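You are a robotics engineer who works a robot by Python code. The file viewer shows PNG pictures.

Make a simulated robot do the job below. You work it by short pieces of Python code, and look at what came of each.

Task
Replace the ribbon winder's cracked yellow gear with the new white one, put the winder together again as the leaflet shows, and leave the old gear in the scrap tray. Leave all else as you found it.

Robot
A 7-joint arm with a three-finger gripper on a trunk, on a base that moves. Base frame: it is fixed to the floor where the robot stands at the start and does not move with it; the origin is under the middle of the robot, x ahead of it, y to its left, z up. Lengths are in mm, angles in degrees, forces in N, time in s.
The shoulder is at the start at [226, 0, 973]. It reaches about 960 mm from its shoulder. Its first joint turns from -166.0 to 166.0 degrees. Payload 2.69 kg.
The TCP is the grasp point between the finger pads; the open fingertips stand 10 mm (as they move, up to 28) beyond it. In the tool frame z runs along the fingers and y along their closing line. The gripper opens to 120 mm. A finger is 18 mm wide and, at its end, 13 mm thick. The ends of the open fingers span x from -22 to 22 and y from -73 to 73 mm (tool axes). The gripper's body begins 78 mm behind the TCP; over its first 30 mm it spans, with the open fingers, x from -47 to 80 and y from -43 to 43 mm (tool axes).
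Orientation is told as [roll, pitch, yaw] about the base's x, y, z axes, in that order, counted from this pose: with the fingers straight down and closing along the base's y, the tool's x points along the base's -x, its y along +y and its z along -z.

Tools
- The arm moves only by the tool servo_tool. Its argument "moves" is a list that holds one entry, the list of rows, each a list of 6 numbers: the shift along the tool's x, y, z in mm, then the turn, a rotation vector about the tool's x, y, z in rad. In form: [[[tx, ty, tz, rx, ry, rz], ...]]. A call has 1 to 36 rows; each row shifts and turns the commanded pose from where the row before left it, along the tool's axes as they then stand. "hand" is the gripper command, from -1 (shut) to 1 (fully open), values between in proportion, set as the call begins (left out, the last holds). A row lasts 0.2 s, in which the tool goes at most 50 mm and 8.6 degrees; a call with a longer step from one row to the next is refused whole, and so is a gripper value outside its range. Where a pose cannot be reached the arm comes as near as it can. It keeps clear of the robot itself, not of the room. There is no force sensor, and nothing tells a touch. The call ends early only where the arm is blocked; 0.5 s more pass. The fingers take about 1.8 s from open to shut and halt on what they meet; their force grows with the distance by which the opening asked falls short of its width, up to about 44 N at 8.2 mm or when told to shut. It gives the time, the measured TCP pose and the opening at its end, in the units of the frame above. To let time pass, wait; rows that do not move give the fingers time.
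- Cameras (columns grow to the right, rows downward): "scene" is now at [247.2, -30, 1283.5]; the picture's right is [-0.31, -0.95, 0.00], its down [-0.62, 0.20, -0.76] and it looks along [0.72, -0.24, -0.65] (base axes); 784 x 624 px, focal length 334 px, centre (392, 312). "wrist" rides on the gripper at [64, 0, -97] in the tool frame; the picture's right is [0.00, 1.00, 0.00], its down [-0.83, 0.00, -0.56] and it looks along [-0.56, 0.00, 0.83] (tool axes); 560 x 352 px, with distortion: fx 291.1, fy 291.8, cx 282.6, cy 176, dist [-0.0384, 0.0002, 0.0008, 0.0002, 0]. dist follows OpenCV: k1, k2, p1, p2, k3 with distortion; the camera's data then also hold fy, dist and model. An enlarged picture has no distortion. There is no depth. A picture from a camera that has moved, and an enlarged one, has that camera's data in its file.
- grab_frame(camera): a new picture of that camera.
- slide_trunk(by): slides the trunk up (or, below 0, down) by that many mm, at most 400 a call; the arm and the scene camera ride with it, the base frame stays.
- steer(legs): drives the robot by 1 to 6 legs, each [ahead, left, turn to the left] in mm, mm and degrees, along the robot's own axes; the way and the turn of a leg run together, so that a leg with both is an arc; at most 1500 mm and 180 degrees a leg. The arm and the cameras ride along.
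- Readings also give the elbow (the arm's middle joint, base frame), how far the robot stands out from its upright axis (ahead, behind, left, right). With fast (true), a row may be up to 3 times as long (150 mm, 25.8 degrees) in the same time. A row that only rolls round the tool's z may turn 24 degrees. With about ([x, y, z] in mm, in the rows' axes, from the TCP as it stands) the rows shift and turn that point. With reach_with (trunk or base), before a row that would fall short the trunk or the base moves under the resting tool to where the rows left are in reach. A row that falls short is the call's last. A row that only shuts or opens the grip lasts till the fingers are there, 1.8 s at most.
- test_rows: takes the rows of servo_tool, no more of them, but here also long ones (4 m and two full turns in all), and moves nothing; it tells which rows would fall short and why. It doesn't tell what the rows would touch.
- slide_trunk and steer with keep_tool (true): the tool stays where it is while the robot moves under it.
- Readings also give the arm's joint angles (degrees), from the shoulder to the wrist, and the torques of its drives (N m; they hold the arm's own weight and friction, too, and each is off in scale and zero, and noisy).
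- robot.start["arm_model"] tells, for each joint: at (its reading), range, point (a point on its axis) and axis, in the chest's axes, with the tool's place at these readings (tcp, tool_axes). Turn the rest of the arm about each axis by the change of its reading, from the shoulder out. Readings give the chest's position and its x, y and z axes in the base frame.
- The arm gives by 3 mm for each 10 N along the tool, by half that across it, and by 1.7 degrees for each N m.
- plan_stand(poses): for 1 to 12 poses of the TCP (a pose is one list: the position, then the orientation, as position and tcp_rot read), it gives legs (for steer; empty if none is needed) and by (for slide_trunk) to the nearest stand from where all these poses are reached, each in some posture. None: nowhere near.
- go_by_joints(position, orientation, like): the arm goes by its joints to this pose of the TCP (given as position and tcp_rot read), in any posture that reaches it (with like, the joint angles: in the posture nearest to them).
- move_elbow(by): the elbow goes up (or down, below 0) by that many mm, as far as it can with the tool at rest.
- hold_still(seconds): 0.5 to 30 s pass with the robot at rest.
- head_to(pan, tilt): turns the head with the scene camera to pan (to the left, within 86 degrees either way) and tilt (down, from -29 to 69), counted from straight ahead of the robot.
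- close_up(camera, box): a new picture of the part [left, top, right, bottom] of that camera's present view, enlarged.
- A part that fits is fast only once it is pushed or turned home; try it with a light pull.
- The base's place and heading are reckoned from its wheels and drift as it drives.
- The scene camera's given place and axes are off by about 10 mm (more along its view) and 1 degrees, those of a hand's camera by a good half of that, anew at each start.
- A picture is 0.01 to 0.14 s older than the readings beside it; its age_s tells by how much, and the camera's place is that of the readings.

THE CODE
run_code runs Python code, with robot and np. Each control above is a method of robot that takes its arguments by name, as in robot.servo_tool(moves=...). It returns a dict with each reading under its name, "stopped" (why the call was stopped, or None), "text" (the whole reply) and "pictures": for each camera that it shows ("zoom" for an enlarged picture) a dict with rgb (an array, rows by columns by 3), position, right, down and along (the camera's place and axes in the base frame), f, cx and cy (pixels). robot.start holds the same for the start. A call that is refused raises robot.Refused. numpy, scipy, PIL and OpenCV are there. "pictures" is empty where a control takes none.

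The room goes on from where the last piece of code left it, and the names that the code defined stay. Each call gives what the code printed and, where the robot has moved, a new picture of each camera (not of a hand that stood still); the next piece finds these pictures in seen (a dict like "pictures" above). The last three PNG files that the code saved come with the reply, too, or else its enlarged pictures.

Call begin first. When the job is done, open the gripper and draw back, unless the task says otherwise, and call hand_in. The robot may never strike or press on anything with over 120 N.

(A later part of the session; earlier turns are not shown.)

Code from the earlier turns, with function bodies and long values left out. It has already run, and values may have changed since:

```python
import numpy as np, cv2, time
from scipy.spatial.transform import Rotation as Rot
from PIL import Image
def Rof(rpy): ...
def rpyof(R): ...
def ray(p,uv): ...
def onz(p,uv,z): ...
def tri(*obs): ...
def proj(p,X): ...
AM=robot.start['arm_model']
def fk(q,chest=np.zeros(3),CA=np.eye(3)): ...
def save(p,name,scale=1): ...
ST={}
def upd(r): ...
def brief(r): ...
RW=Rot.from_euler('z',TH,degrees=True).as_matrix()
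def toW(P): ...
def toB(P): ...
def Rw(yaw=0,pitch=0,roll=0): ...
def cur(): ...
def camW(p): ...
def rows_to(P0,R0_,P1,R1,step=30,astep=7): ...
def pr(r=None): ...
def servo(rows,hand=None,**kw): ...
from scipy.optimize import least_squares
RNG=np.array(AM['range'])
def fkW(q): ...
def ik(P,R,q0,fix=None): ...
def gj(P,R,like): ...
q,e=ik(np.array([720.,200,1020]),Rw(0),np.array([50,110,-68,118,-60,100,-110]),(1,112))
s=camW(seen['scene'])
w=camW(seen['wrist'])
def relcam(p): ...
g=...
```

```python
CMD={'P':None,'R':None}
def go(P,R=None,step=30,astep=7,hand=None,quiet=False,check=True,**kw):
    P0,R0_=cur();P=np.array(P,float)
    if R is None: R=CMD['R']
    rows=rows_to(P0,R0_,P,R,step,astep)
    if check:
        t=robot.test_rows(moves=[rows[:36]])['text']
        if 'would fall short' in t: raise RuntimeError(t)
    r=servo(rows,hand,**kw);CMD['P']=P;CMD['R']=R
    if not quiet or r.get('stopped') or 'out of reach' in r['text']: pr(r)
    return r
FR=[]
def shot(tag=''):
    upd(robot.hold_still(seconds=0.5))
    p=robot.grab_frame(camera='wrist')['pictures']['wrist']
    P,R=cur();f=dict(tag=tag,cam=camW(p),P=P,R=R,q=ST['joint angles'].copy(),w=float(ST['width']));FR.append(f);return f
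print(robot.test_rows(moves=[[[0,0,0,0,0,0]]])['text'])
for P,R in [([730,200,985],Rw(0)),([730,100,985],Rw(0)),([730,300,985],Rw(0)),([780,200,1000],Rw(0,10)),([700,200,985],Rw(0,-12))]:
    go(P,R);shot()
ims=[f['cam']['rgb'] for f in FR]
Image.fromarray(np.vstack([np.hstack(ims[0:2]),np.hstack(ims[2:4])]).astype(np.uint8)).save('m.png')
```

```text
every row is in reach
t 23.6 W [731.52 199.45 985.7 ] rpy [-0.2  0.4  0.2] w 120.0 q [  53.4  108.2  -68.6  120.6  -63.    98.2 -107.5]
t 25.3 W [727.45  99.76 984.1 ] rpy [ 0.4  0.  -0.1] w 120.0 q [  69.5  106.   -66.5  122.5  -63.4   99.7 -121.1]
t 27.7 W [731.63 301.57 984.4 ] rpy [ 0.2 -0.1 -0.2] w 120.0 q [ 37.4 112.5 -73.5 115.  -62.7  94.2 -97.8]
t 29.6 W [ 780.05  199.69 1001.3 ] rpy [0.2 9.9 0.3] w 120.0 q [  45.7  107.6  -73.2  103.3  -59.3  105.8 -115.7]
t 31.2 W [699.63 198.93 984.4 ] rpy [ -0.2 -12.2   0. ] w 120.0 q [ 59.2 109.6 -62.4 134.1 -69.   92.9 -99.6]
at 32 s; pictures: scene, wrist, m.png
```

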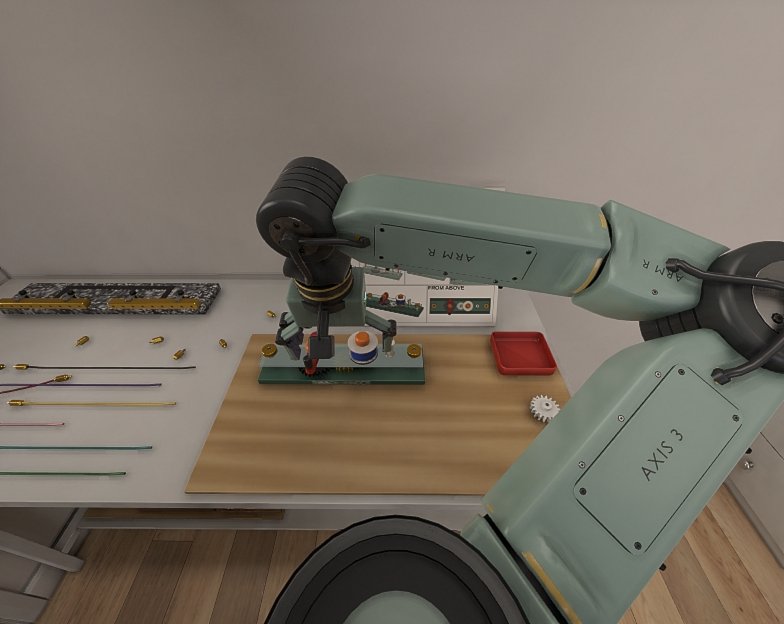

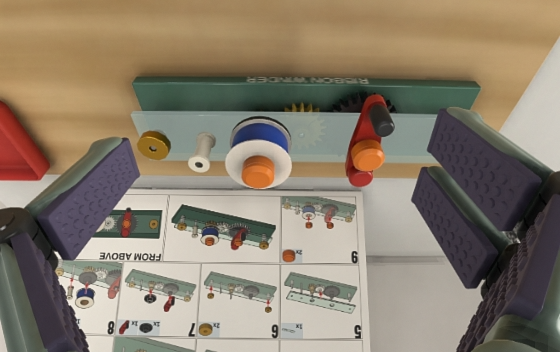

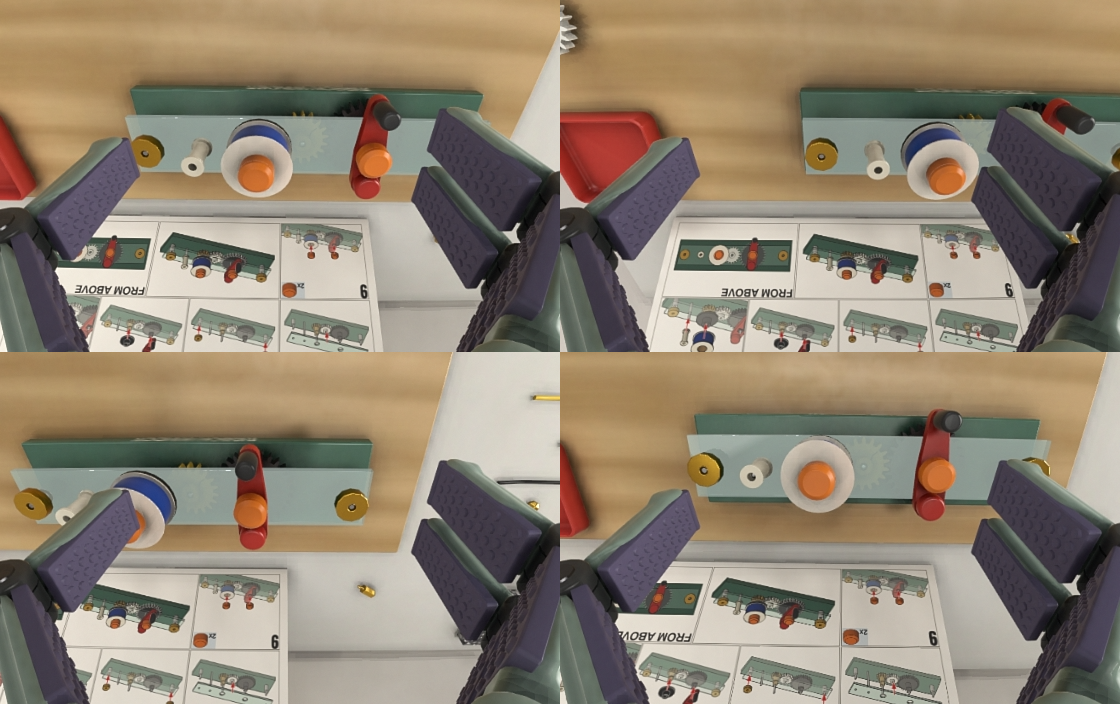

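```python
c=[f['cam'] for f in FR]
for n,o in dict(nutR=[(0,(146,151)),(1,(261,155)),(2,(30,152)),(3,(144,118))],nutL=[(2,(352,154))],roller=[(0,(192,166)),(1,(318,170)),(3,(191,124))],capS=[(0,(255,177)),(1,(387,178)),(3,(257,130))],capC=[(0,(376,162)),(2,(251,159)),(3,(378,125))],baseFR=[(0,(133,87)),(1,(240,89)),(2,(26,88)),(3,(135,64))],baseFL=[(0,(482,92)),(2,(372,88)),(3,(477,68))],leafBL=[(0,(367,220)),(1,(443,216)),(2,(286,217)),(3,(372,214))],matBL=[(2,(395,200)),(3,(504,195))]).items():
    if len(o)>1: print(n,*tri(*[(c[i],uv) for i,uv in o]))
t=time.time()
for b in ([0,0,140,88],[210,88,350,176],[420,264,560,352]):
    r=robot.close_up(camera='wrist',box=b);z=r['pictures']['zoom'];print({k:v for k,v in z.items() if k!='rgb'},z['rgb'].shape,r['text'])
print(time.time()-t, {k:v for k,v in seen['wrist'].items() if k!='rgb'})
```

```text
nutR [789.51  80.3  861.34] [0.73 0.64 0.5  1.01]
roller [789.69 127.17 884.36] [0.22 0.39 0.42]
capS [790.85 179.02 896.1 ] [1.13 1.61 0.8 ]
capC [791.8  276.44 872.74] [0.71 1.13 1.11]
baseFR [748.04  58.66 812.25] [0.28 1.6  0.29 2.09]
baseFL [749.1  384.46 815.91] [0.78 0.63 0.9 ]
leafBL [918.02 307.77 801.35] [1.61 4.11 0.98 2.31]
matBL [867.79 426.48 839.99] [6.72 6.72]
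{'position': array([ 648.6,  -37.6, 1066.6]), 'right': array([ 0.36,  0.93, -0.  ]), 'down': array([ 0.65, -0.25,  0.72]), 'along': array([ 0.67, -0.26, -0.7 ]), 'f': 1044.5, 'cx': 1077.5, 'cy': 669.6, 'age_s': 0.047} (350, 560, 3) 3.59 times; it has an f, cx and cy of its own
{'position': array([ 648.6,  -37.6, 1066.6]), 'right': array([ 0.36,  0.93, -0.  ]), 'down': array([ 0.65, -0.25,  0.72]), 'along': array([ 0.67, -0.26, -0.7 ]), 'f': 1152.5, 'cx': 290.4, 'cy': 349.9, 'age_s': 0.047} (350, 560, 3) 3.96 times; it has an f, cx and cy of its own
{'position': array([ 648.6,  -37.6, 1066.6]), 'right': array([ 0.36,  0.93, -0.  ]), 'down': array([ 0.65, -0.25,  0.72]), 'along': array([ 0.67, -0.26, -0.7 ]), 'f': 1059.4, 'cx': -505.6, 'cy': -323.1, 'age_s': 0.047} (350, 560, 3) 3.64 times; it has an f, cx and cy of its own
1.4077460765838623 {'position': array([ 648.6,  -37.6, 1066.6]), 'right': array([ 0.36,  0.93, -0.  ]), 'down': array([ 0.65, -0.25,  0.72]), 'along': array([ 0.67, -0.26, -0.7 ]), 'f': 291.1, 'cx': 282.6, 'cy': 176.0, 'fy': 291.8, 'dist': array([-0.04,  0.  ,  0.  ,  0.  ,  0.  ]), 'model': 'radial', 'age_s': 0.047}
at 32 s; pictures: 074_zoom.png, 075_zoom.png, 076_zoom.png
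```

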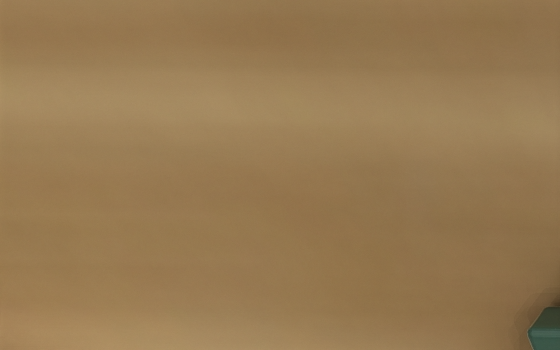

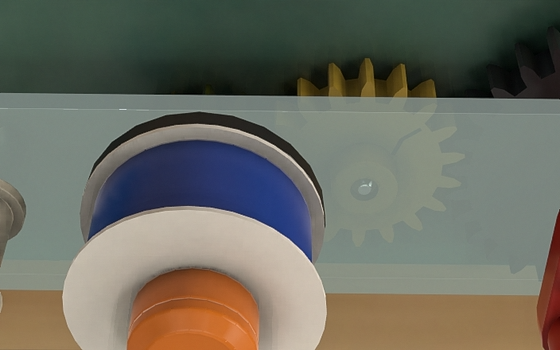

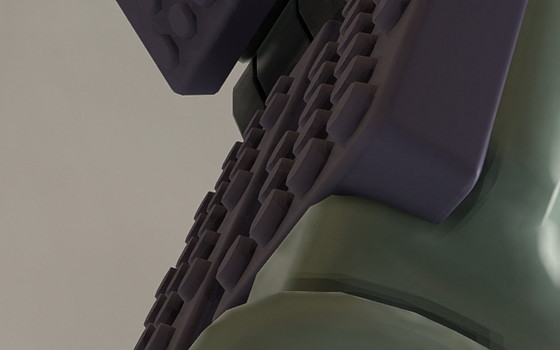

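```python
def mosaic(k=3,box=(0,0,560,352),F=None):
    # undistorted enlarged wrist picture; index convention (pixel centres at integers)
    F=F or 291.1*k
    tw,th=560/k,352/k
    nx=int(np.ceil((box[2]-box[0])/(tw*0.97)-0.12));ny=int(np.ceil((box[3]-box[1])/(th*0.97)-0.12))
    xs=np.linspace(box[0],box[2]-tw,nx) if nx>1 else [np.clip((box[0]+box[2]-tw)/2,0,560-tw)]
    ys=np.linspace(box[1],box[3]-th,ny) if ny>1 else [np.clip((box[1]+box[3]-th)/2,0,352-th)]
    s=F/291.1;W=int((box[2]-box[0])*s);H=int((box[3]-box[1])*s);cx=(282.6-box[0])*s;cy=(176-box[1])*s
    acc=np.zeros((H,W,3),np.float32);wt=np.zeros((H,W),np.float32)
    for y in ys:
        for x in xs:
            z=robot.close_up(camera='wrist',box=[int(round(x)),int(round(y)),int(min(560,round(x+tw))),int(min(352,round(y+th)))])['pictures']['zoom']
            a=F/z['f'];M=np.array([[a,0,cx-a*(z['cx']-.5)],[0,a,cy-a*(z['cy']-.5)]])
            im=np.asarray(z['rgb']).astype(np.float32);h,w=im.shape[:2]
            ww=np.minimum(np.minimum(np.arange(w)+1,w-np.arange(w))[None,:],np.minimum(np.arange(h)+1,h-np.arange(h))[:,None]).astype(np.float32)
            wi=cv2.warpAffine(ww,M,(W,H),flags=cv2.INTER_LINEAR)
            acc+=cv2.warpAffine(im,M,(W,H),flags=cv2.INTER_CUBIC,borderMode=cv2.BORDER_REPLICATE)*wi[...,None];wt+=wi
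    img=np.clip(acc/np.maximum(wt,1e-6)[...,None],0,255).astype(np.uint8)
    c=camW(z);c.update(rgb=img,f=F,cx=cx,cy=cy,valid=wt>0.5);return c
def shot(tag='',k=3,box=(0,0,560,352)):
    upd(robot.hold_still(seconds=0.5))
    c=mosaic(k,box)
    P,R=cur();f=dict(tag=tag,cam=c,P=P,R=R,q=ST['joint angles'].copy(),w=float(ST['width']));FR.append(f);return f
FR=[]
f=shot();save(f['cam'],'m0.png')
poses=[([740,200,960],Rw(0)),([760,100,950],Rw(0)),([760,320,950],Rw(0)),([800,220,980],Rw(0,14)),([770,120,960],Rw(35)),([790,130,960],Rw(70)),([790,230,960],Rw(90))]
for P,R in poses:
    go(P,R);shot()
save(FR[-1]['cam'],'m1.png')
```

```text
t 33.1 W [739.63 200.68 959.8 ] rpy [-0.1  0.  -0.1] w 120.0 q [  52.9  106.9  -72.   121.2  -66.2   96.  -107.7]
t 34.7 W [759.64 100.08 948.3 ] rpy [ 0.6  0.1 -0. ] w 120.0 q [  65.9  102.2  -72.   119.4  -69.9   98.7 -122.8]
t 37.4 W [761.38 320.79 948.8 ] rpy [ 0.   0.4 -0.1] w 120.0 q [ 32.4 109.4 -79.3 110.9 -67.8  92.6 -98.9]
t 39.1 W [799.01 221.79 979.4 ] rpy [ 0.2 13.8  0.3] w 120.0 q [  39.9  106.1  -77.5   97.3  -59.5  106.2 -116.5]
t 41.2 W [769.94 118.8  960.6 ] rpy [ 0.  -0.3 35. ] w 120.0 q [  61.3  100.8  -70.   117.6  -70.9  101.9 -154.8]
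Traceback (most recent call last):
  File "code16", line 29, in <module>
    go(P,R);shot()
    ~~^^^^^
  File "code14", line 9, in go
    if 'would fall short' in t: raise RuntimeError(t)
                                ^^^^^^^^^^^^^^^^^^^^^
RuntimeError: would fall short: row 5, 6 (row 5: joint 6, 7 at its end (1 is at the shoulder); short by 4.0 mm and 6.0 degrees; another posture of the arm reaches the last pose; with reach_with the robot looks for a place from which the rows are in reach)
at 42 s; pictures: scene, wrist, m0.png
```

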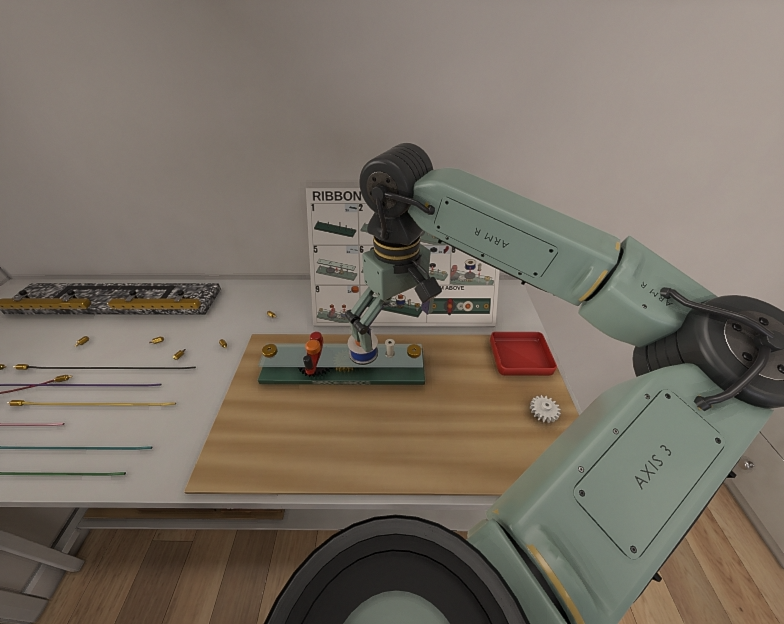

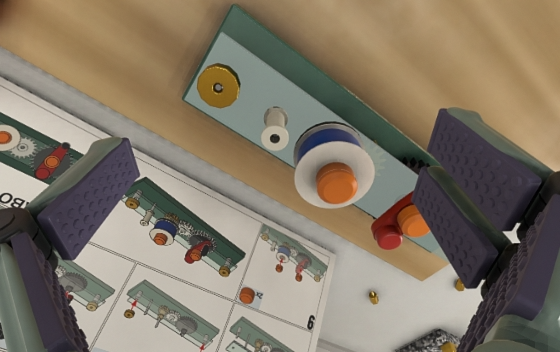

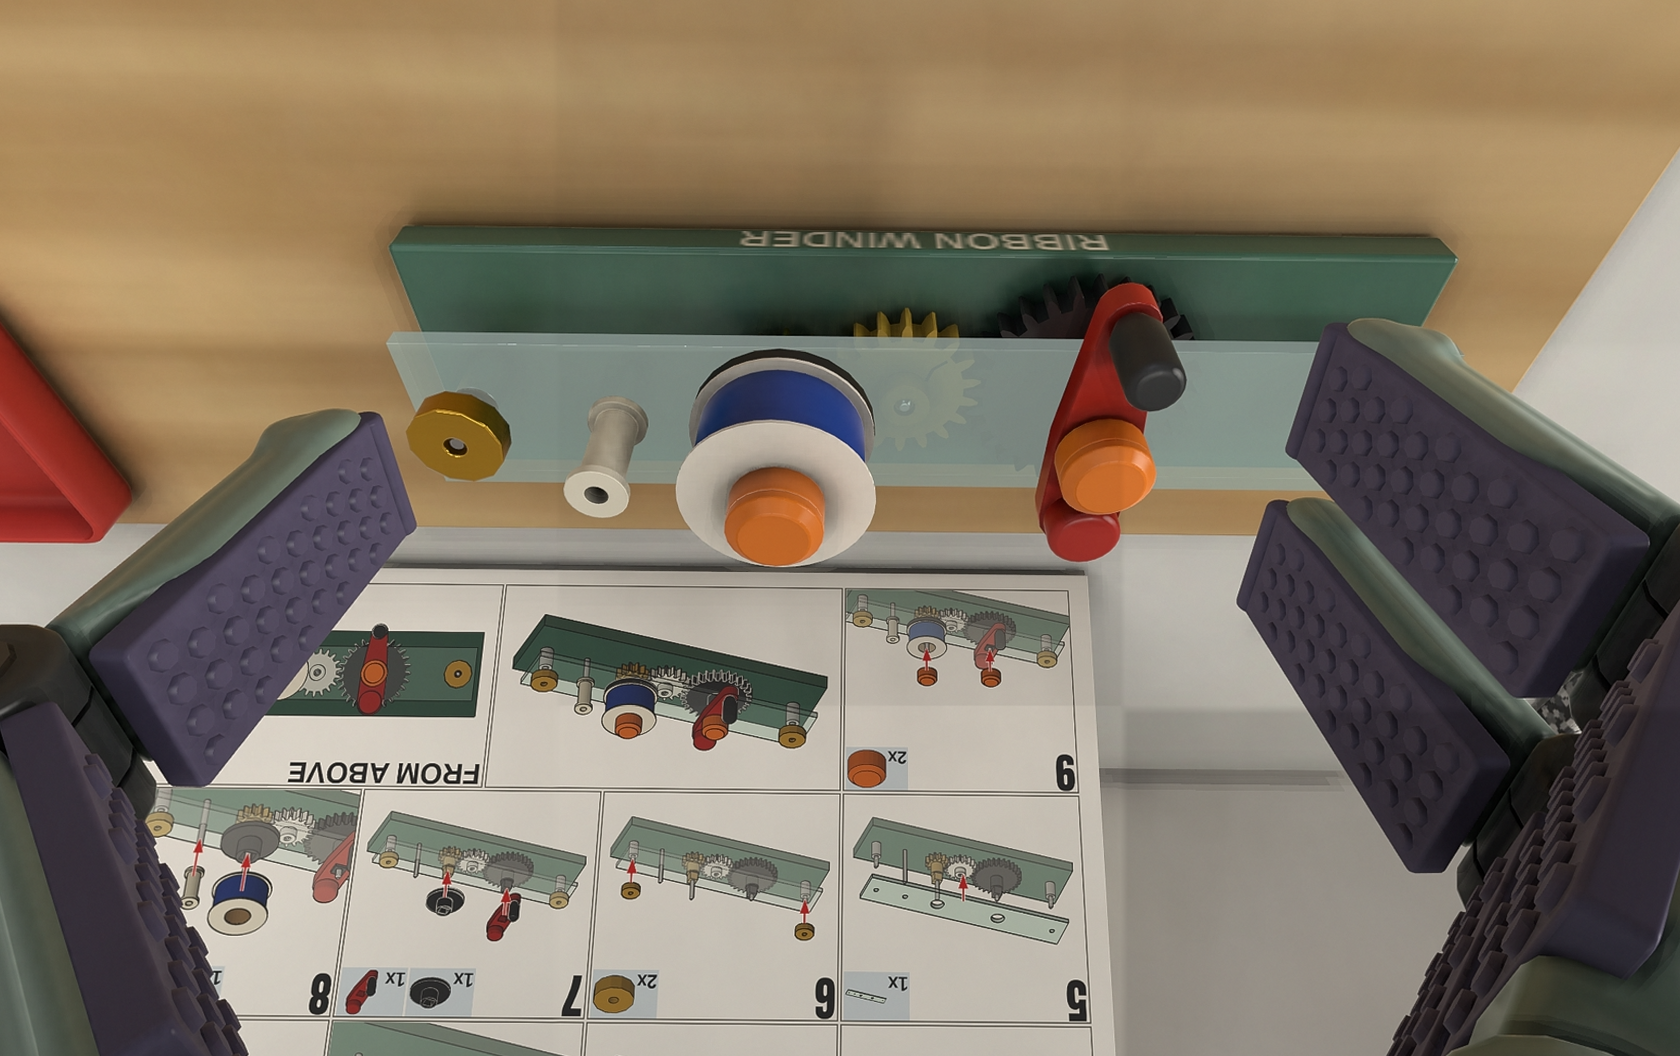

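```python
poses=[([760,180,965],Rw(0,0,12)),([770,250,960],Rw(-35)),([790,290,960],Rw(-65)),([790,250,960],Rw(-90)),([790,140,960],Rw(-90)),([770,200,990],Rw(-125)),([760,180,990],Rw(-45)),([720,120,930],Rw(0,-15))]
for P,R in poses:
    go(P,R);shot()
save(FR[10]['cam'],'m1.png');save(FR[9]['cam'],'m2.png')
```

```text
t 43.4 W [758.86 179.41 966.  ] rpy [12.   0.1 -0.2] w 120.0 q [  60.8  102.4  -70.2  119.   -63.7   90.1 -117. ]
t 45.5 W [770.6  251.18 960.8 ] rpy [ -0.3  -0.1 -35.2] w 120.0 q [ 43.5 110.7 -77.2 113.4 -66.1  93.1 -71.9]
t 47.4 W [788.99 289.9  958.3 ] rpy [ -0.2   0.  -65.1] w 120.0 q [ 36.1 111.9 -80.5 107.2 -66.1  92.1 -41.6]
t 49.0 W [789.12 249.38 961.3 ] rpy [  0.1   0.3 -90.2] w 120.0 q [ 42.6 110.6 -78.6 110.  -66.8  92.8 -19.5]
t 50.8 W [792.75 140.14 959.9 ] rpy [ -0.3   0.1 -89.9] w 120.0 q [ 57.9 107.6 -75.6 113.  -67.9  95.9 -31.5]
t 52.7 W [768.5  198.74 988.3 ] rpy [   0.3    0.2 -125. ] w 120.0 q [ 52.1 111.8 -72.7 114.2 -63.3  95.6  12. ]
t 55.9 W [759.25 181.17 991.7 ] rpy [  0.2   0.1 -44.7] w 120.0 q [ 53.2 105.1 -67.8 115.9 -66.2 102.2 -66.9]
t 58.1 W [720.14 119.34 930.6 ] rpy [  0.1 -15.3   0. ] w 120.0 q [  70.8   95.2  -66.7  139.2  -83.1   95.8 -110.5]
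at 59 s; pictures: scene, wrist, m1.png, m2.png
```

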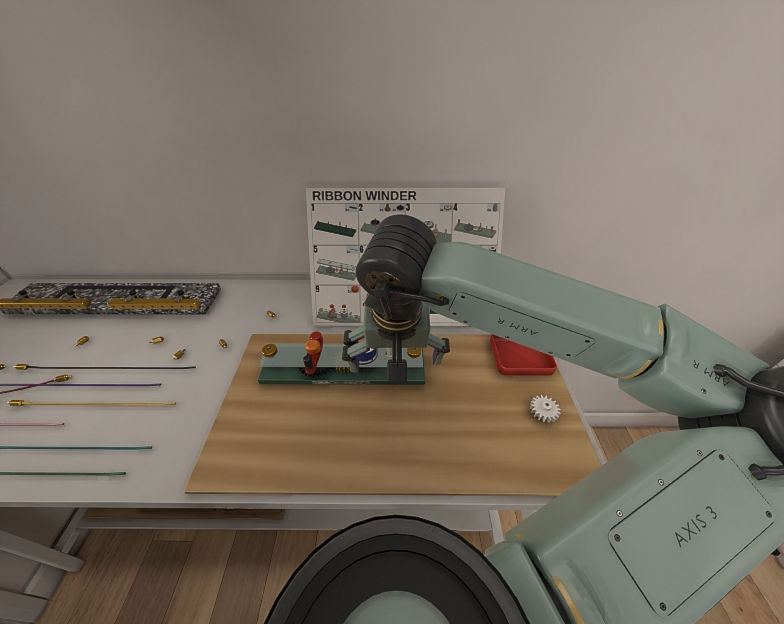

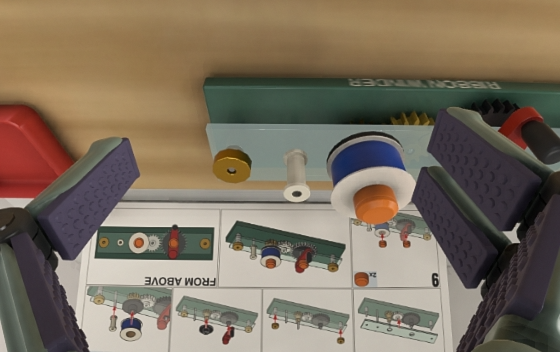

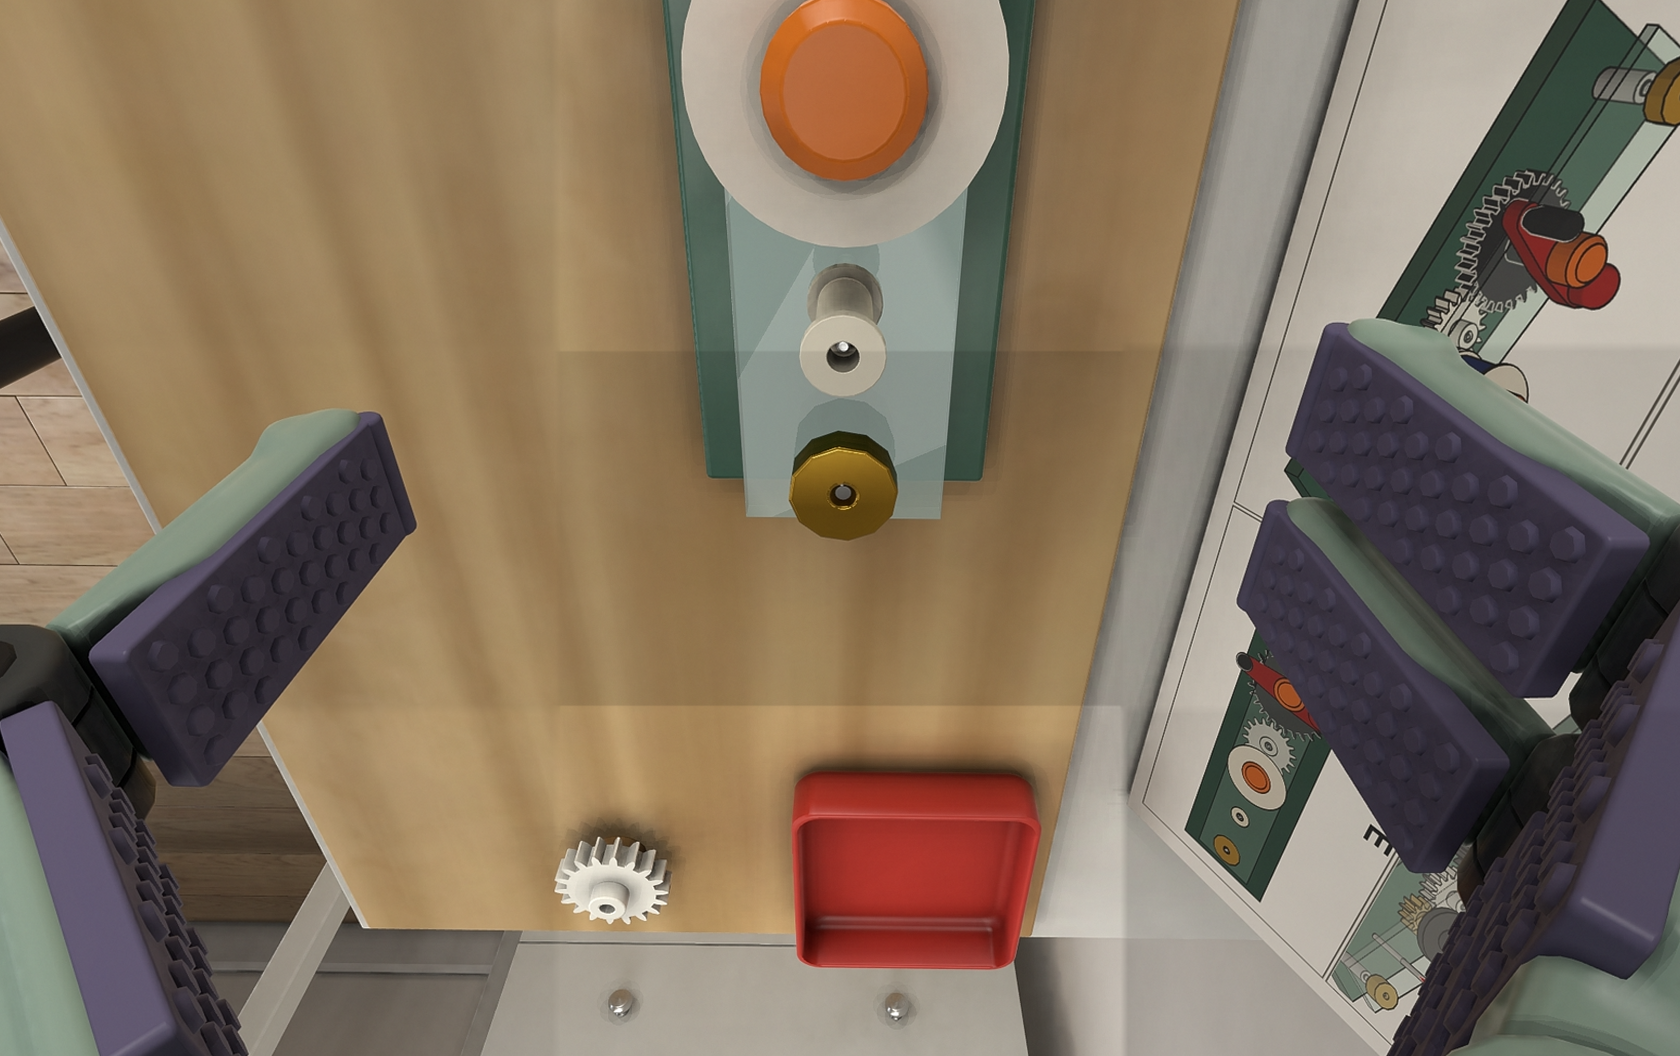

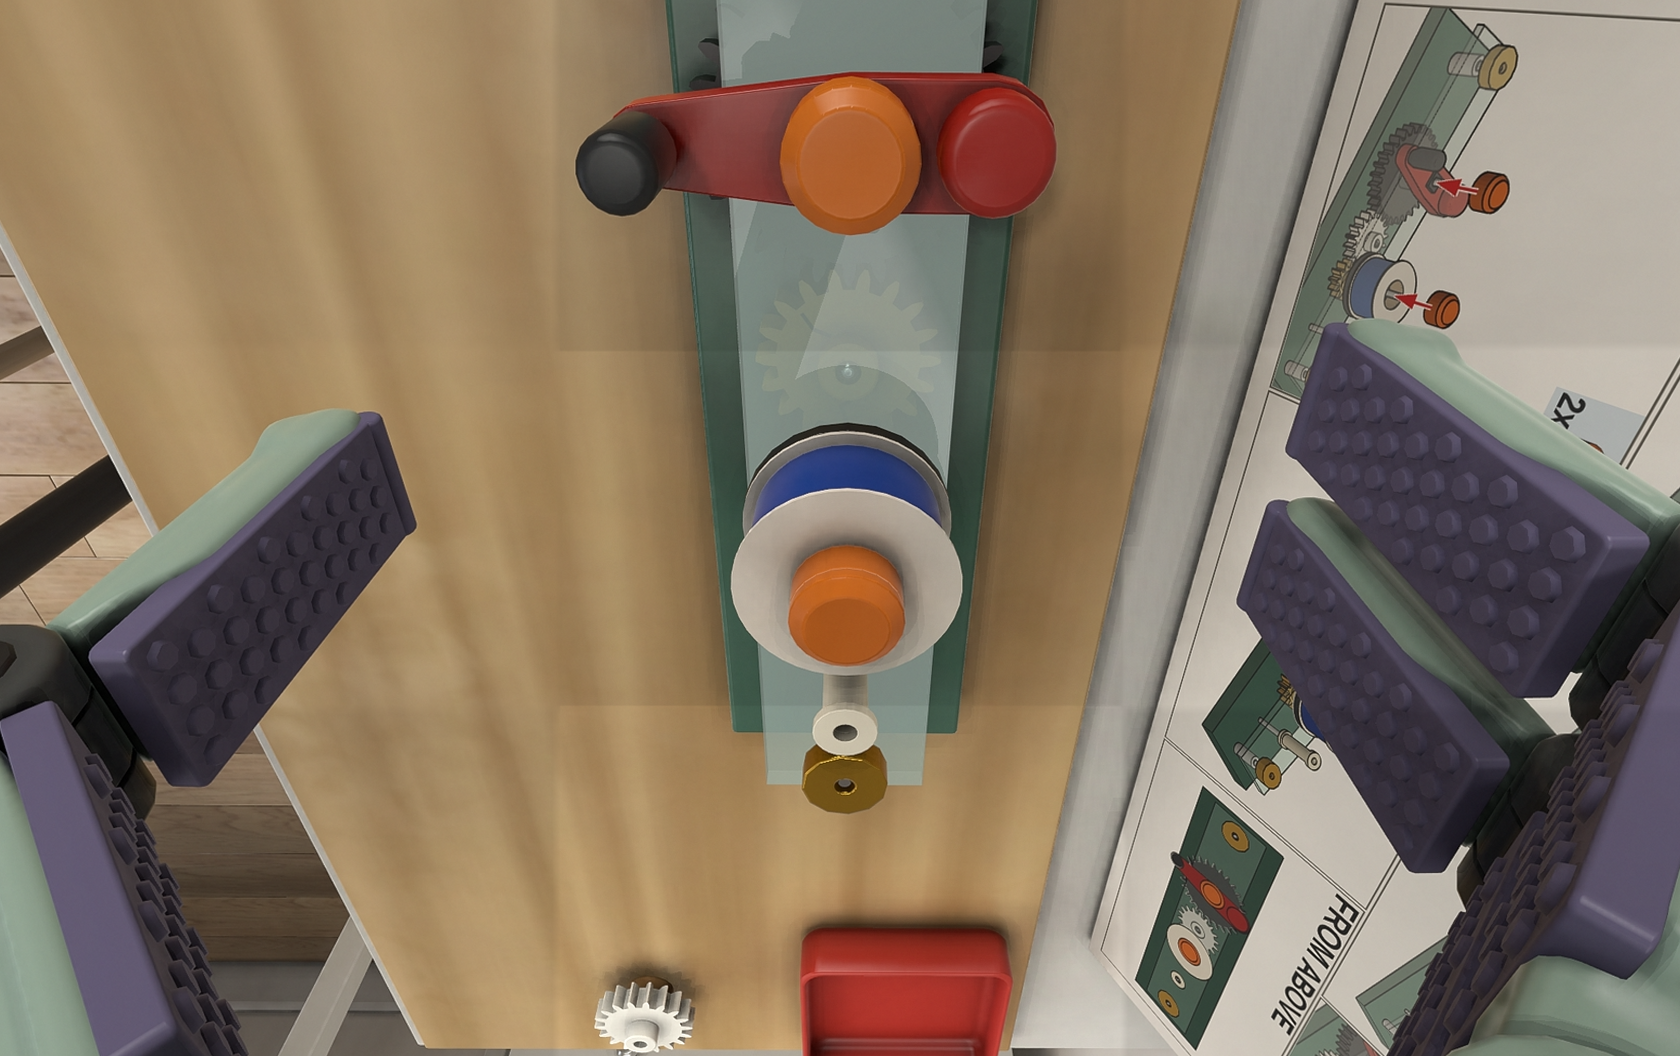

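```python
def CR(c): return np.array([c['right'],c['down'],c['along']]).T
def orth(M):
    u,s,vt=np.linalg.svd(M);return u@vt
def setpose(c,C,R):
    d=dict(c);d['position']=np.array(C);d['right'],d['down'],d['along']=R[:,0],R[:,1],R[:,2];return d
def projN(c,X):
    x=(np.atleast_2d(X)-c['position'])@CR(c)
    return np.stack([c['cx']+c['f']*x[:,0]/x[:,2],c['cy']+c['f']*x[:,1]/x[:,2]],1)
def gray(c): return cv2.cvtColor(c['rgb'],cv2.COLOR_RGB2GRAY)
sift=cv2.SIFT_create(4000)
def sm(a,b):
    ka,da=sift.detectAndCompute(gray(a),None);kb,db=sift.detectAndCompute(gray(b),None)
    m=[x for x,y in cv2.BFMatcher().knnMatch(da,db,k=2) if x.distance<0.7*y.distance]
    A=np.array([ka[x.queryIdx].pt for x in m]);B=np.array([kb[x.trainIdx].pt for x in m])
    k=np.linalg.norm(A-B,axis=1)>5;A,B=A[k],B[k]
    H,inl=cv2.findHomography(A,B,cv2.RANSAC,2);inl=inl[:,0]>0
    return A[inl],B[inl]
pts=[]
for i,j in [(1,2),(0,13),(1,3),(0,2)]:
    A,B=sm(FR[i]['cam'],FR[j]['cam']);X=np.array([tri((FR[i]['cam'],a),(FR[j]['cam'],b))[0] for a,b in zip(A,B)])
    m=X.mean(0);n=np.linalg.svd(X-m)[2][2];print(i,j,len(A),m,n,X.min(0),X.max(0));pts.append(X)
rel=[(f['R'].T@(f['cam']['position']-f['P']),Rot.from_matrix(orth(f['R'].T@CR(f['cam']))).as_rotvec(degrees=True)) for f in FR]
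print(np.mean([r[0] for r in rel],0),np.std([r[0] for r in rel],0),np.mean([r[1] for r in rel],0),np.std([r[1] for r in rel],0))
```

```text
1 2 284 [951.24 110.44 870.57] [-0.86  0.    0.51] [921.08 -26.75 819.41] [976.8  296.83 913.94]
0 13 359 [968.38  84.09 886.58] [-0.86  0.01  0.51] [922.17 -76.99 807.25] [995.38 300.17 933.17]
1 3 169 [940.53 201.3  862.65] [-0.87  0.    0.5 ] [914.99  95.59 819.  ] [970.81 295.15 914.93]
0 2 220 [954.1   64.09 869.89] [-0.86 -0.    0.5 ] [920.38 -76.74 813.22] [978.96 297.84 912.17]
[ 63.77  -0.16 -96.61] [0.9  1.01 1.08] [-26.51 -26.4   86.88] [0.07 0.11 0.05]
at 59 s; pictures: none, as the robot has not moved
```

```python
X=np.vstack(pts);m=X.mean(0);n=np.linalg.svd(X-m,full_matrices=False)[2][2];n=n*np.sign(n[2])
e1=np.array([0,-1.,0]);e1-=n*(n@e1);e1/=np.linalg.norm(e1);e2=np.cross(e1,n)   # e1 right, e2 down the slope
O=m+e1*(-(330-m[1]))+e2*(-190)
PL=dict(O=O,e1=e1,e2=e2,n=n);RES=0.25;OW,OH=1760,1160
def ortho(c,mask=None,pl=None):
    pl=pl or PL
    K=np.array([[c['f'],0,c['cx']],[0,c['f'],c['cy']],[0,0,1]])
    H=K@CR(c).T@np.array([pl['e1']*RES,pl['e2']*RES,pl['O']-c['position']]).T
    g=gray(c)
    o=cv2.warpPerspective(g,H,(OW,OH),flags=cv2.INTER_CUBIC|cv2.WARP_INVERSE_MAP)
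    v=c['valid'].astype(np.uint8)*255
    if mask is not None: v=v&mask
    mk=cv2.warpPerspective(v,H,(OW,OH),flags=cv2.INTER_NEAREST|cv2.WARP_INVERSE_MAP)
    uu,vv=np.meshgrid(np.arange(OW),np.arange(OH));mk[(H[2,0]*uu+H[2,1]*vv+H[2,2])<20]=0
    return o,mk,H
# static finger mask from low variance over frames
stack=np.array([cv2.GaussianBlur(f['cam']['rgb'],(0,0),2).astype(np.float32) for f in FR])
med=np.median(stack,0);fm=np.full(med.shape[:2],255,np.uint8)
for poly in ([(0,610),(250,430),(340,395),(395,410),(428,530),(215,795),(165,800),(260,1056),(0,1056)],[(1275,460),(1320,310),(1420,315),(1680,490),(1680,1056),(1380,1056),(1445,890),(1405,880),(1225,605),(1262,490),(1310,490)]):
    cv2.fillPoly(fm,[np.array(poly)],0)
FM=fm
os_=[ortho(f['cam'],FM) for f in FR]
Image.fromarray(np.vstack([np.hstack([cv2.resize(os_[i][0]&os_[i][1],None,fx=.25,fy=.25,interpolation=cv2.INTER_AREA) for i in range(k,k+4)]) for k in (0,4,8,10)])).save('o.png')
```

```text
at 59 s; pictures: o.png
```

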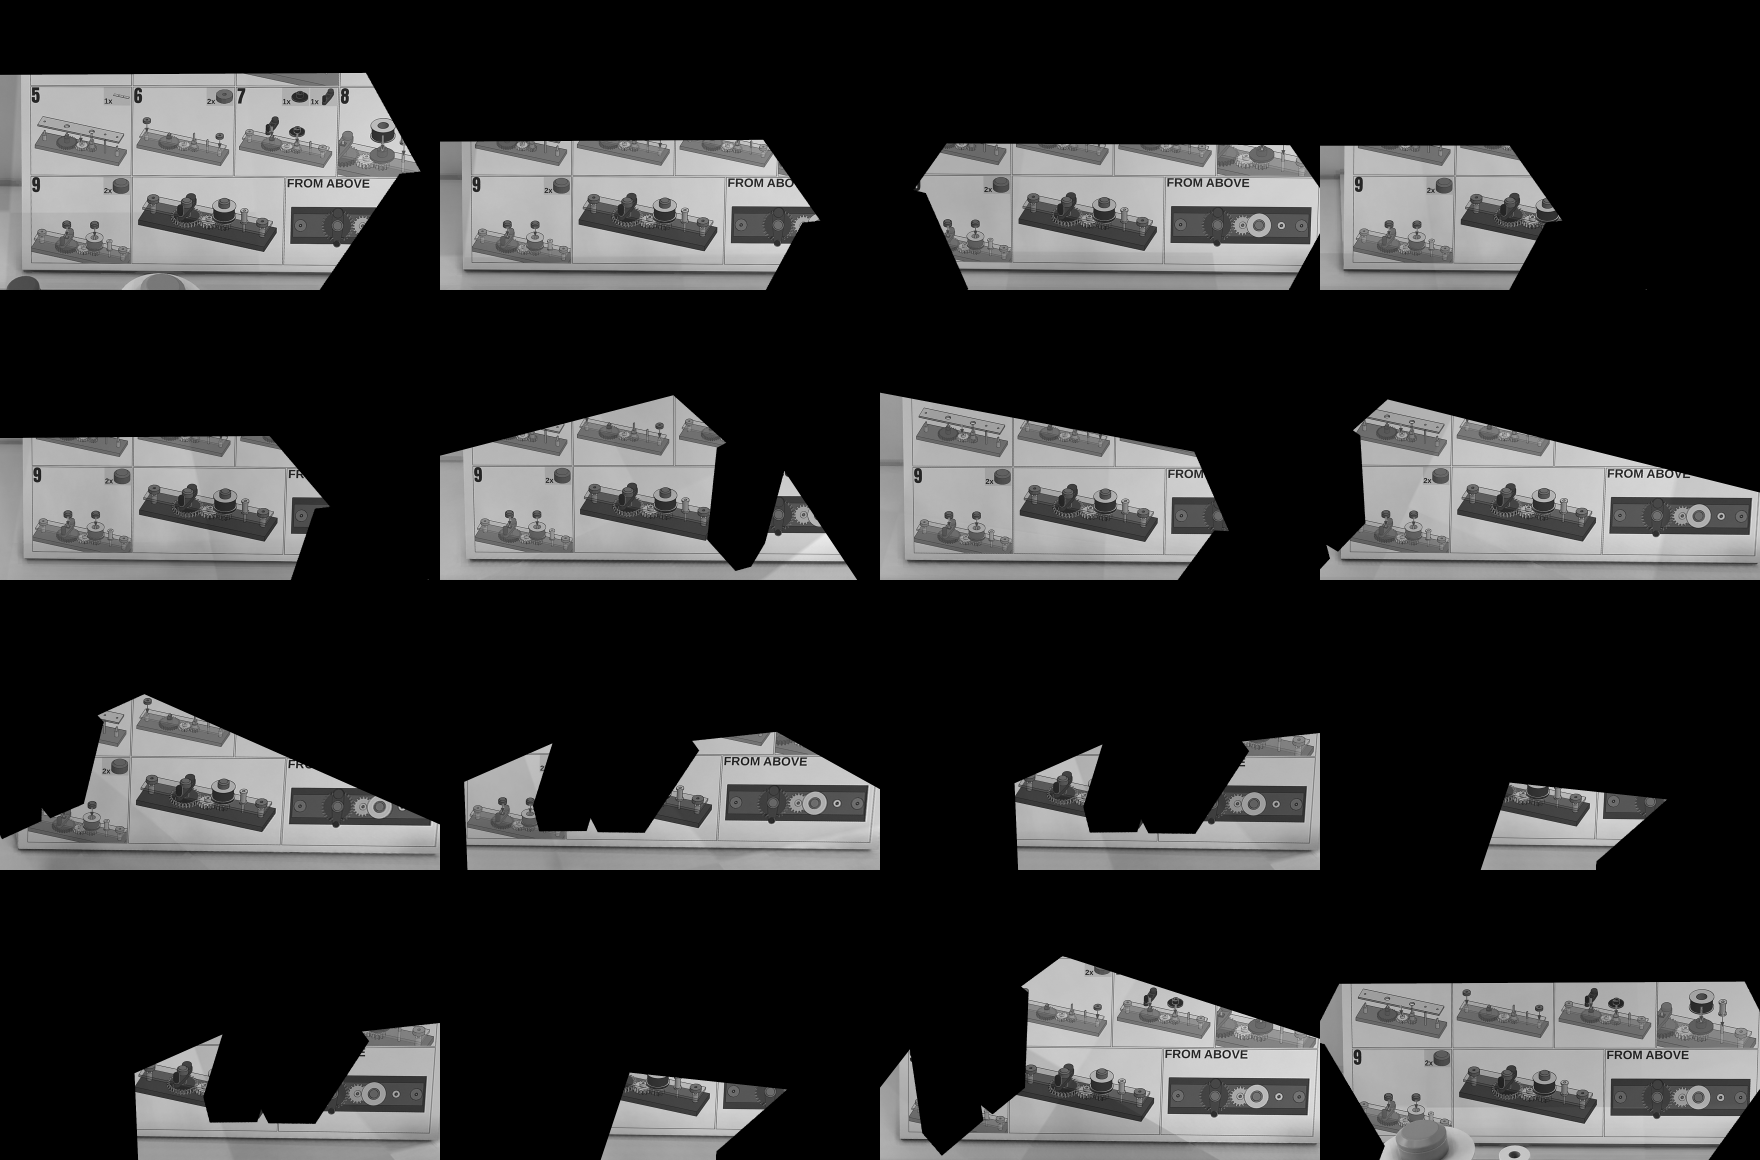

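```python
from scipy.sparse import lil_matrix
HP=18
def feats(o,mk,n=250):
    m=cv2.erode(mk,np.ones((2*HP+5,2*HP+5),np.uint8));m[1050:]=0;m[:,:125]=0;m[:,-HP-3:]=0;m[:HP+3]=0
    return np.round(cv2.goodFeaturesToTrack(cv2.GaussianBlur(o,(0,0),1.2),n,0.01,22,mask=m,blockSize=9)[:,0]).astype(int)
def match(ref,F,o,mk,S=50,thr=0.85):
    out=[];me=cv2.erode(mk,np.ones((2*HP+1,2*HP+1),np.uint8))
    ob=cv2.GaussianBlur(o,(0,0),1.0).astype(np.float32);rb=cv2.GaussianBlur(ref,(0,0),1.0).astype(np.float32)
    for k,(u,v) in enumerate(F):
        x0,y0,x1,y1=max(0,u-HP-S),max(0,v-HP-S),min(OW,u+HP+S+1),min(OH,v+HP+S+1)
        if not me[max(0,v-S):v+S+1,max(0,u-S):u+S+1].any(): continue
        r=cv2.matchTemplate(ob[y0:y1,x0:x1],rb[v-HP:v+HP+1,u-HP:u+HP+1],cv2.TM_CCOEFF_NORMED)
        _,mx,_,(a,b)=cv2.minMaxLoc(r)
        if mx<thr or a in(0,r.shape[1]-1) or b in(0,r.shape[0]-1) or not me[y0+b+HP,x0+a+HP]: continue
        g=np.array([r[b,a+1]-r[b,a-1],r[b+1,a]-r[b-1,a]])/2
        hxy=(r[b+1,a+1]-r[b+1,a-1]-r[b-1,a+1]+r[b-1,a-1])/4
        Hh=np.array([[r[b,a+1]-2*r[b,a]+r[b,a-1],hxy],[hxy,r[b+1,a]-2*r[b,a]+r[b-1,a]]])
        ev=np.linalg.eigvalsh(Hh)
        if ev[1]>-0.003: continue
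        d=-np.linalg.solve(Hh,g)
        if np.abs(d).max()>1: continue
        out.append((k,x0+a+HP+d[0],y0+b+HP+d[1]))
    out=np.array(out)
    if len(out)<8: return np.zeros((0,3))
    Hm,inl=cv2.findHomography(F[out[:,0].astype(int)].astype(float),out[:,1:],cv2.RANSAC,2.5 if S>10 else 1.2)
    return out[inl[:,0]>0]
def happ(H,p):
    x=np.c_[p,np.ones(len(p))]@H.T;return x[:,:2]/x[:,2:]
# nominal mount
a=np.arctan2(64,97);RC0=np.array([[0,1,0],[-np.cos(a),0,-np.sin(a)],[-np.sin(a),0,np.cos(a)]]).T;TC0=np.array([64.,0,-97])
RC0=Rot.from_rotvec(np.mean([r[1] for r in rel],0),degrees=True).as_matrix()
def reading(f):   # mean of the two noisy readings of the tool pose
    Rt2=orth(CR(f['cam']))@RC0.T
    R=orth(f['R']+Rt2);return (f['P']+f['cam']['position']-R@TC0)/2,R
HE=dict(t=TC0.copy(),R=RC0.copy())
for f in FR:
    f['Pm'],f['Rm']=reading(f);f['c']=setpose(f['cam'],f['Pm']+f['Rm']@HE['t'],f['Rm']@HE['R'])
def BA(frames,S):
    global PL
    os_=[ortho(f['c'],FM) for f in frames];obs=[];P2=[]
    for ref in (13,0,2):
        F=feats(*os_[ref][:2],n=150);base=len(P2);P2+=list(F*RES)
        for i,f in enumerate(frames):
            mt=np.c_[np.arange(len(F)),F] if i==ref else match(os_[ref][0],F,os_[i][0],os_[i][1],S)
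            if len(mt): obs.append(np.c_[np.full(len(mt),i),mt[:,0]+base,happ(os_[i][2],mt[:,1:])])
    obs=np.vstack(obs);P2=np.array(P2,float);fi=obs[:,0].astype(int);pi=obs[:,1].astype(int);nf=len(frames)
    print(np.bincount(fi))
    R0s=np.array([CR(f['c']) for f in frames]);C0=np.array([f['c']['position'] for f in frames]);c=frames[0]['c']
    Rm=np.array([f['Rm'] for f in frames]);Pm=np.array([f['Pm'] for f in frames])
    def unpack(x):
        Rs=Rot.from_rotvec(x[:nf*6].reshape(-1,6)[:,3:]/200).as_matrix()@R0s;C=C0+x[:nf*6].reshape(-1,6)[:,:3]
        y=x[nf*6:];ht=HE['t']+y[:3];hR=Rot.from_rotvec(y[3:6]/200).as_matrix()@HE['R']
        Rp=Rot.from_rotvec((PL['e1']*y[7]+PL['e2']*y[8])/200).as_matrix()
        pl=dict(O=PL['O']+PL['n']*y[6],e1=Rp@PL['e1'],e2=Rp@PL['e2'],n=Rp@PL['n'])
        return Rs,C,ht,hR,pl,P2+y[9:].reshape(-1,2)
    def res(x):
        Rs,C,ht,hR,pl,p2=unpack(x)
        X=pl['O']+p2[:,:1]*pl['e1']+p2[:,1:]*pl['e2']
        xc=np.einsum('nij,ni->nj',Rs[fi],X[pi]-C[fi])
        e=(np.c_[c['cx']+c['f']*xc[:,0]/xc[:,2],c['cy']+c['f']*xc[:,1]/xc[:,2]]-obs[:,2:])/0.4
        Rt=Rs@hR.T;Pt=C-Rt@ht
        ep=(Pt-Pm)/0.6;er=Rot.from_matrix(Rt@Rm.transpose(0,2,1)).as_rotvec(degrees=True)/0.08
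        return np.r_[e.ravel(),np.c_[ep,er].ravel(),(ht-TC0)/6,Rot.from_matrix(hR@RC0.T).as_rotvec(degrees=True)/1]
    N=nf*6+9+2*len(P2);M=2*len(obs)+6*nf+6
    x=np.zeros(N)
    import scipy.sparse as sp, scipy.sparse.linalg as spl
    for it in range(8):
        r0=res(x);J=np.zeros((M,nf*6+9))
        for k in range(nf*6+9):
            d=np.zeros(N);d[k]=1e-4;J[:,k]=(res(x+d)-r0)/1e-4
        Jp=sp.lil_matrix((M,2*len(P2)));rows=[];cols=[];vals=[]
        for k in range(2):
            d=np.zeros(N);d[nf*6+9+k::2]=1e-4;g=((res(x+d)-r0)/1e-4)[:2*len(obs)]
            rows+=list(range(2*len(obs)));cols+=list(np.repeat(2*pi+k,2));vals+=list(g)
        Jp=sp.csr_matrix((vals,(rows,cols)),shape=(M,2*len(P2)))
        Jf=sp.hstack([sp.csr_matrix(J),Jp]).tocsr()
        w=np.ones(M)
        if it>1: w[:2*len(obs)]=1/(1+(r0[:2*len(obs)]/1.5)**2)
        A=(Jf.T@sp.diags(w)@Jf).toarray()+1e-6*np.eye(N);x=x-np.linalg.solve(A,Jf.T@(w*r0))
    r0=res(x);Rs,C,ht,hR,pl,p2=unpack(x)
    print('px rms',np.sqrt(np.mean(r0[:2*len(obs)]**2))*.4,'median',np.median(np.abs(r0[:2*len(obs)]))*.4)
    print((r0[2*len(obs):-6].reshape(-1,6)*np.array([.6]*3+[.08]*3)))
    sd=np.sqrt(np.diag(np.linalg.inv(A)))[nf*6:nf*6+6]
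    print('HE',ht,Rot.from_matrix(hR@RC0.T).as_rotvec(degrees=True),'sd',sd[:3],np.degrees(sd[3:]/200),pl['n'])
    HE['t'],HE['R']=ht,hR;PL=pl
    for f,R,Cc in zip(frames,Rs,C): f['c']=setpose(f['cam'],Cc,R)
t=time.time();BA(FR,55);BA(FR,6);print(time.time()-t)
```

```text
[424 275 316 137 201 216 256 283 219 153  71  44 286 416]
px rms 0.0624357878670877 median 0.02800604069898327
[[ 0.24  0.03 -0.74 -0.03  0.04  0.08]
 [ 0.45 -0.18  0.16  0.04  0.05 -0.04]
 [ 0.3   0.48 -0.68 -0.07  0.04  0.1 ]
 [-0.8   0.44 -0.07  0.03 -0.    0.01]
 [ 0.09 -0.16  0.75 -0.03 -0.02 -0.01]
 [ 0.   -0.22 -0.02  0.01  0.   -0.03]
 [ 0.09  0.06  0.63  0.02 -0.04 -0.03]
 [-0.33 -0.1  -0.32  0.05 -0.04 -0.02]
 [ 0.77  0.08  0.28 -0.01  0.03  0.01]
 [ 0.21  0.12 -0.59  0.04  0.   -0.03]
 [-0.76  0.39  0.11 -0.02  0.    0.01]
 [-0.02 -0.16  0.25 -0.02 -0.02 -0.01]
 [-0.04 -0.83 -0.16 -0.04  0.04 -0.01]
 [-0.19  0.05  0.38  0.02 -0.07 -0.01]]
HE [ 60.71   1.4  -93.49] [ 0.09 -0.15 -0.07] sd [0.36 0.32 1.48] [0.04 0.04 0.12] [-0.87  0.    0.5 ]
[418 270 309 131 196 214 253 279 214 149  73  45 285 417]
px rms 0.04499064058687177 median 0.015013514942097572
[[ 0.23  0.04 -0.76 -0.03  0.04  0.07]
 [ 0.44 -0.18  0.14  0.04  0.04 -0.05]
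 [ 0.31  0.48 -0.67 -0.07  0.05  0.1 ]
 [-0.82  0.41 -0.06  0.04  0.    0.01]
 [ 0.09 -0.15  0.74 -0.03 -0.02 -0.01]
 [ 0.   -0.22 -0.02  0.    0.   -0.04]
 [ 0.09  0.07  0.62  0.02 -0.04 -0.03]
 [-0.32 -0.1  -0.32  0.05 -0.03 -0.02]
 [ 0.78  0.08  0.27 -0.01  0.03  0.  ]
 [ 0.24  0.12 -0.56  0.04  0.02 -0.03]
 [-0.78  0.36  0.11 -0.02 -0.01  0.01]
 [-0.02 -0.13  0.33 -0.03 -0.01 -0.  ]
 [-0.04 -0.83 -0.18 -0.04  0.04 -0.01]
 [-0.19  0.05  0.37  0.02 -0.08 -0.01]]
HE [ 60.72   1.39 -93.49] [ 0.09 -0.16 -0.08] sd [0.36 0.32 1.48] [0.04 0.04 0.12] [-0.87  0.    0.5 ]
16.446557760238647
at 59 s; pictures: none, as the robot has not moved
```

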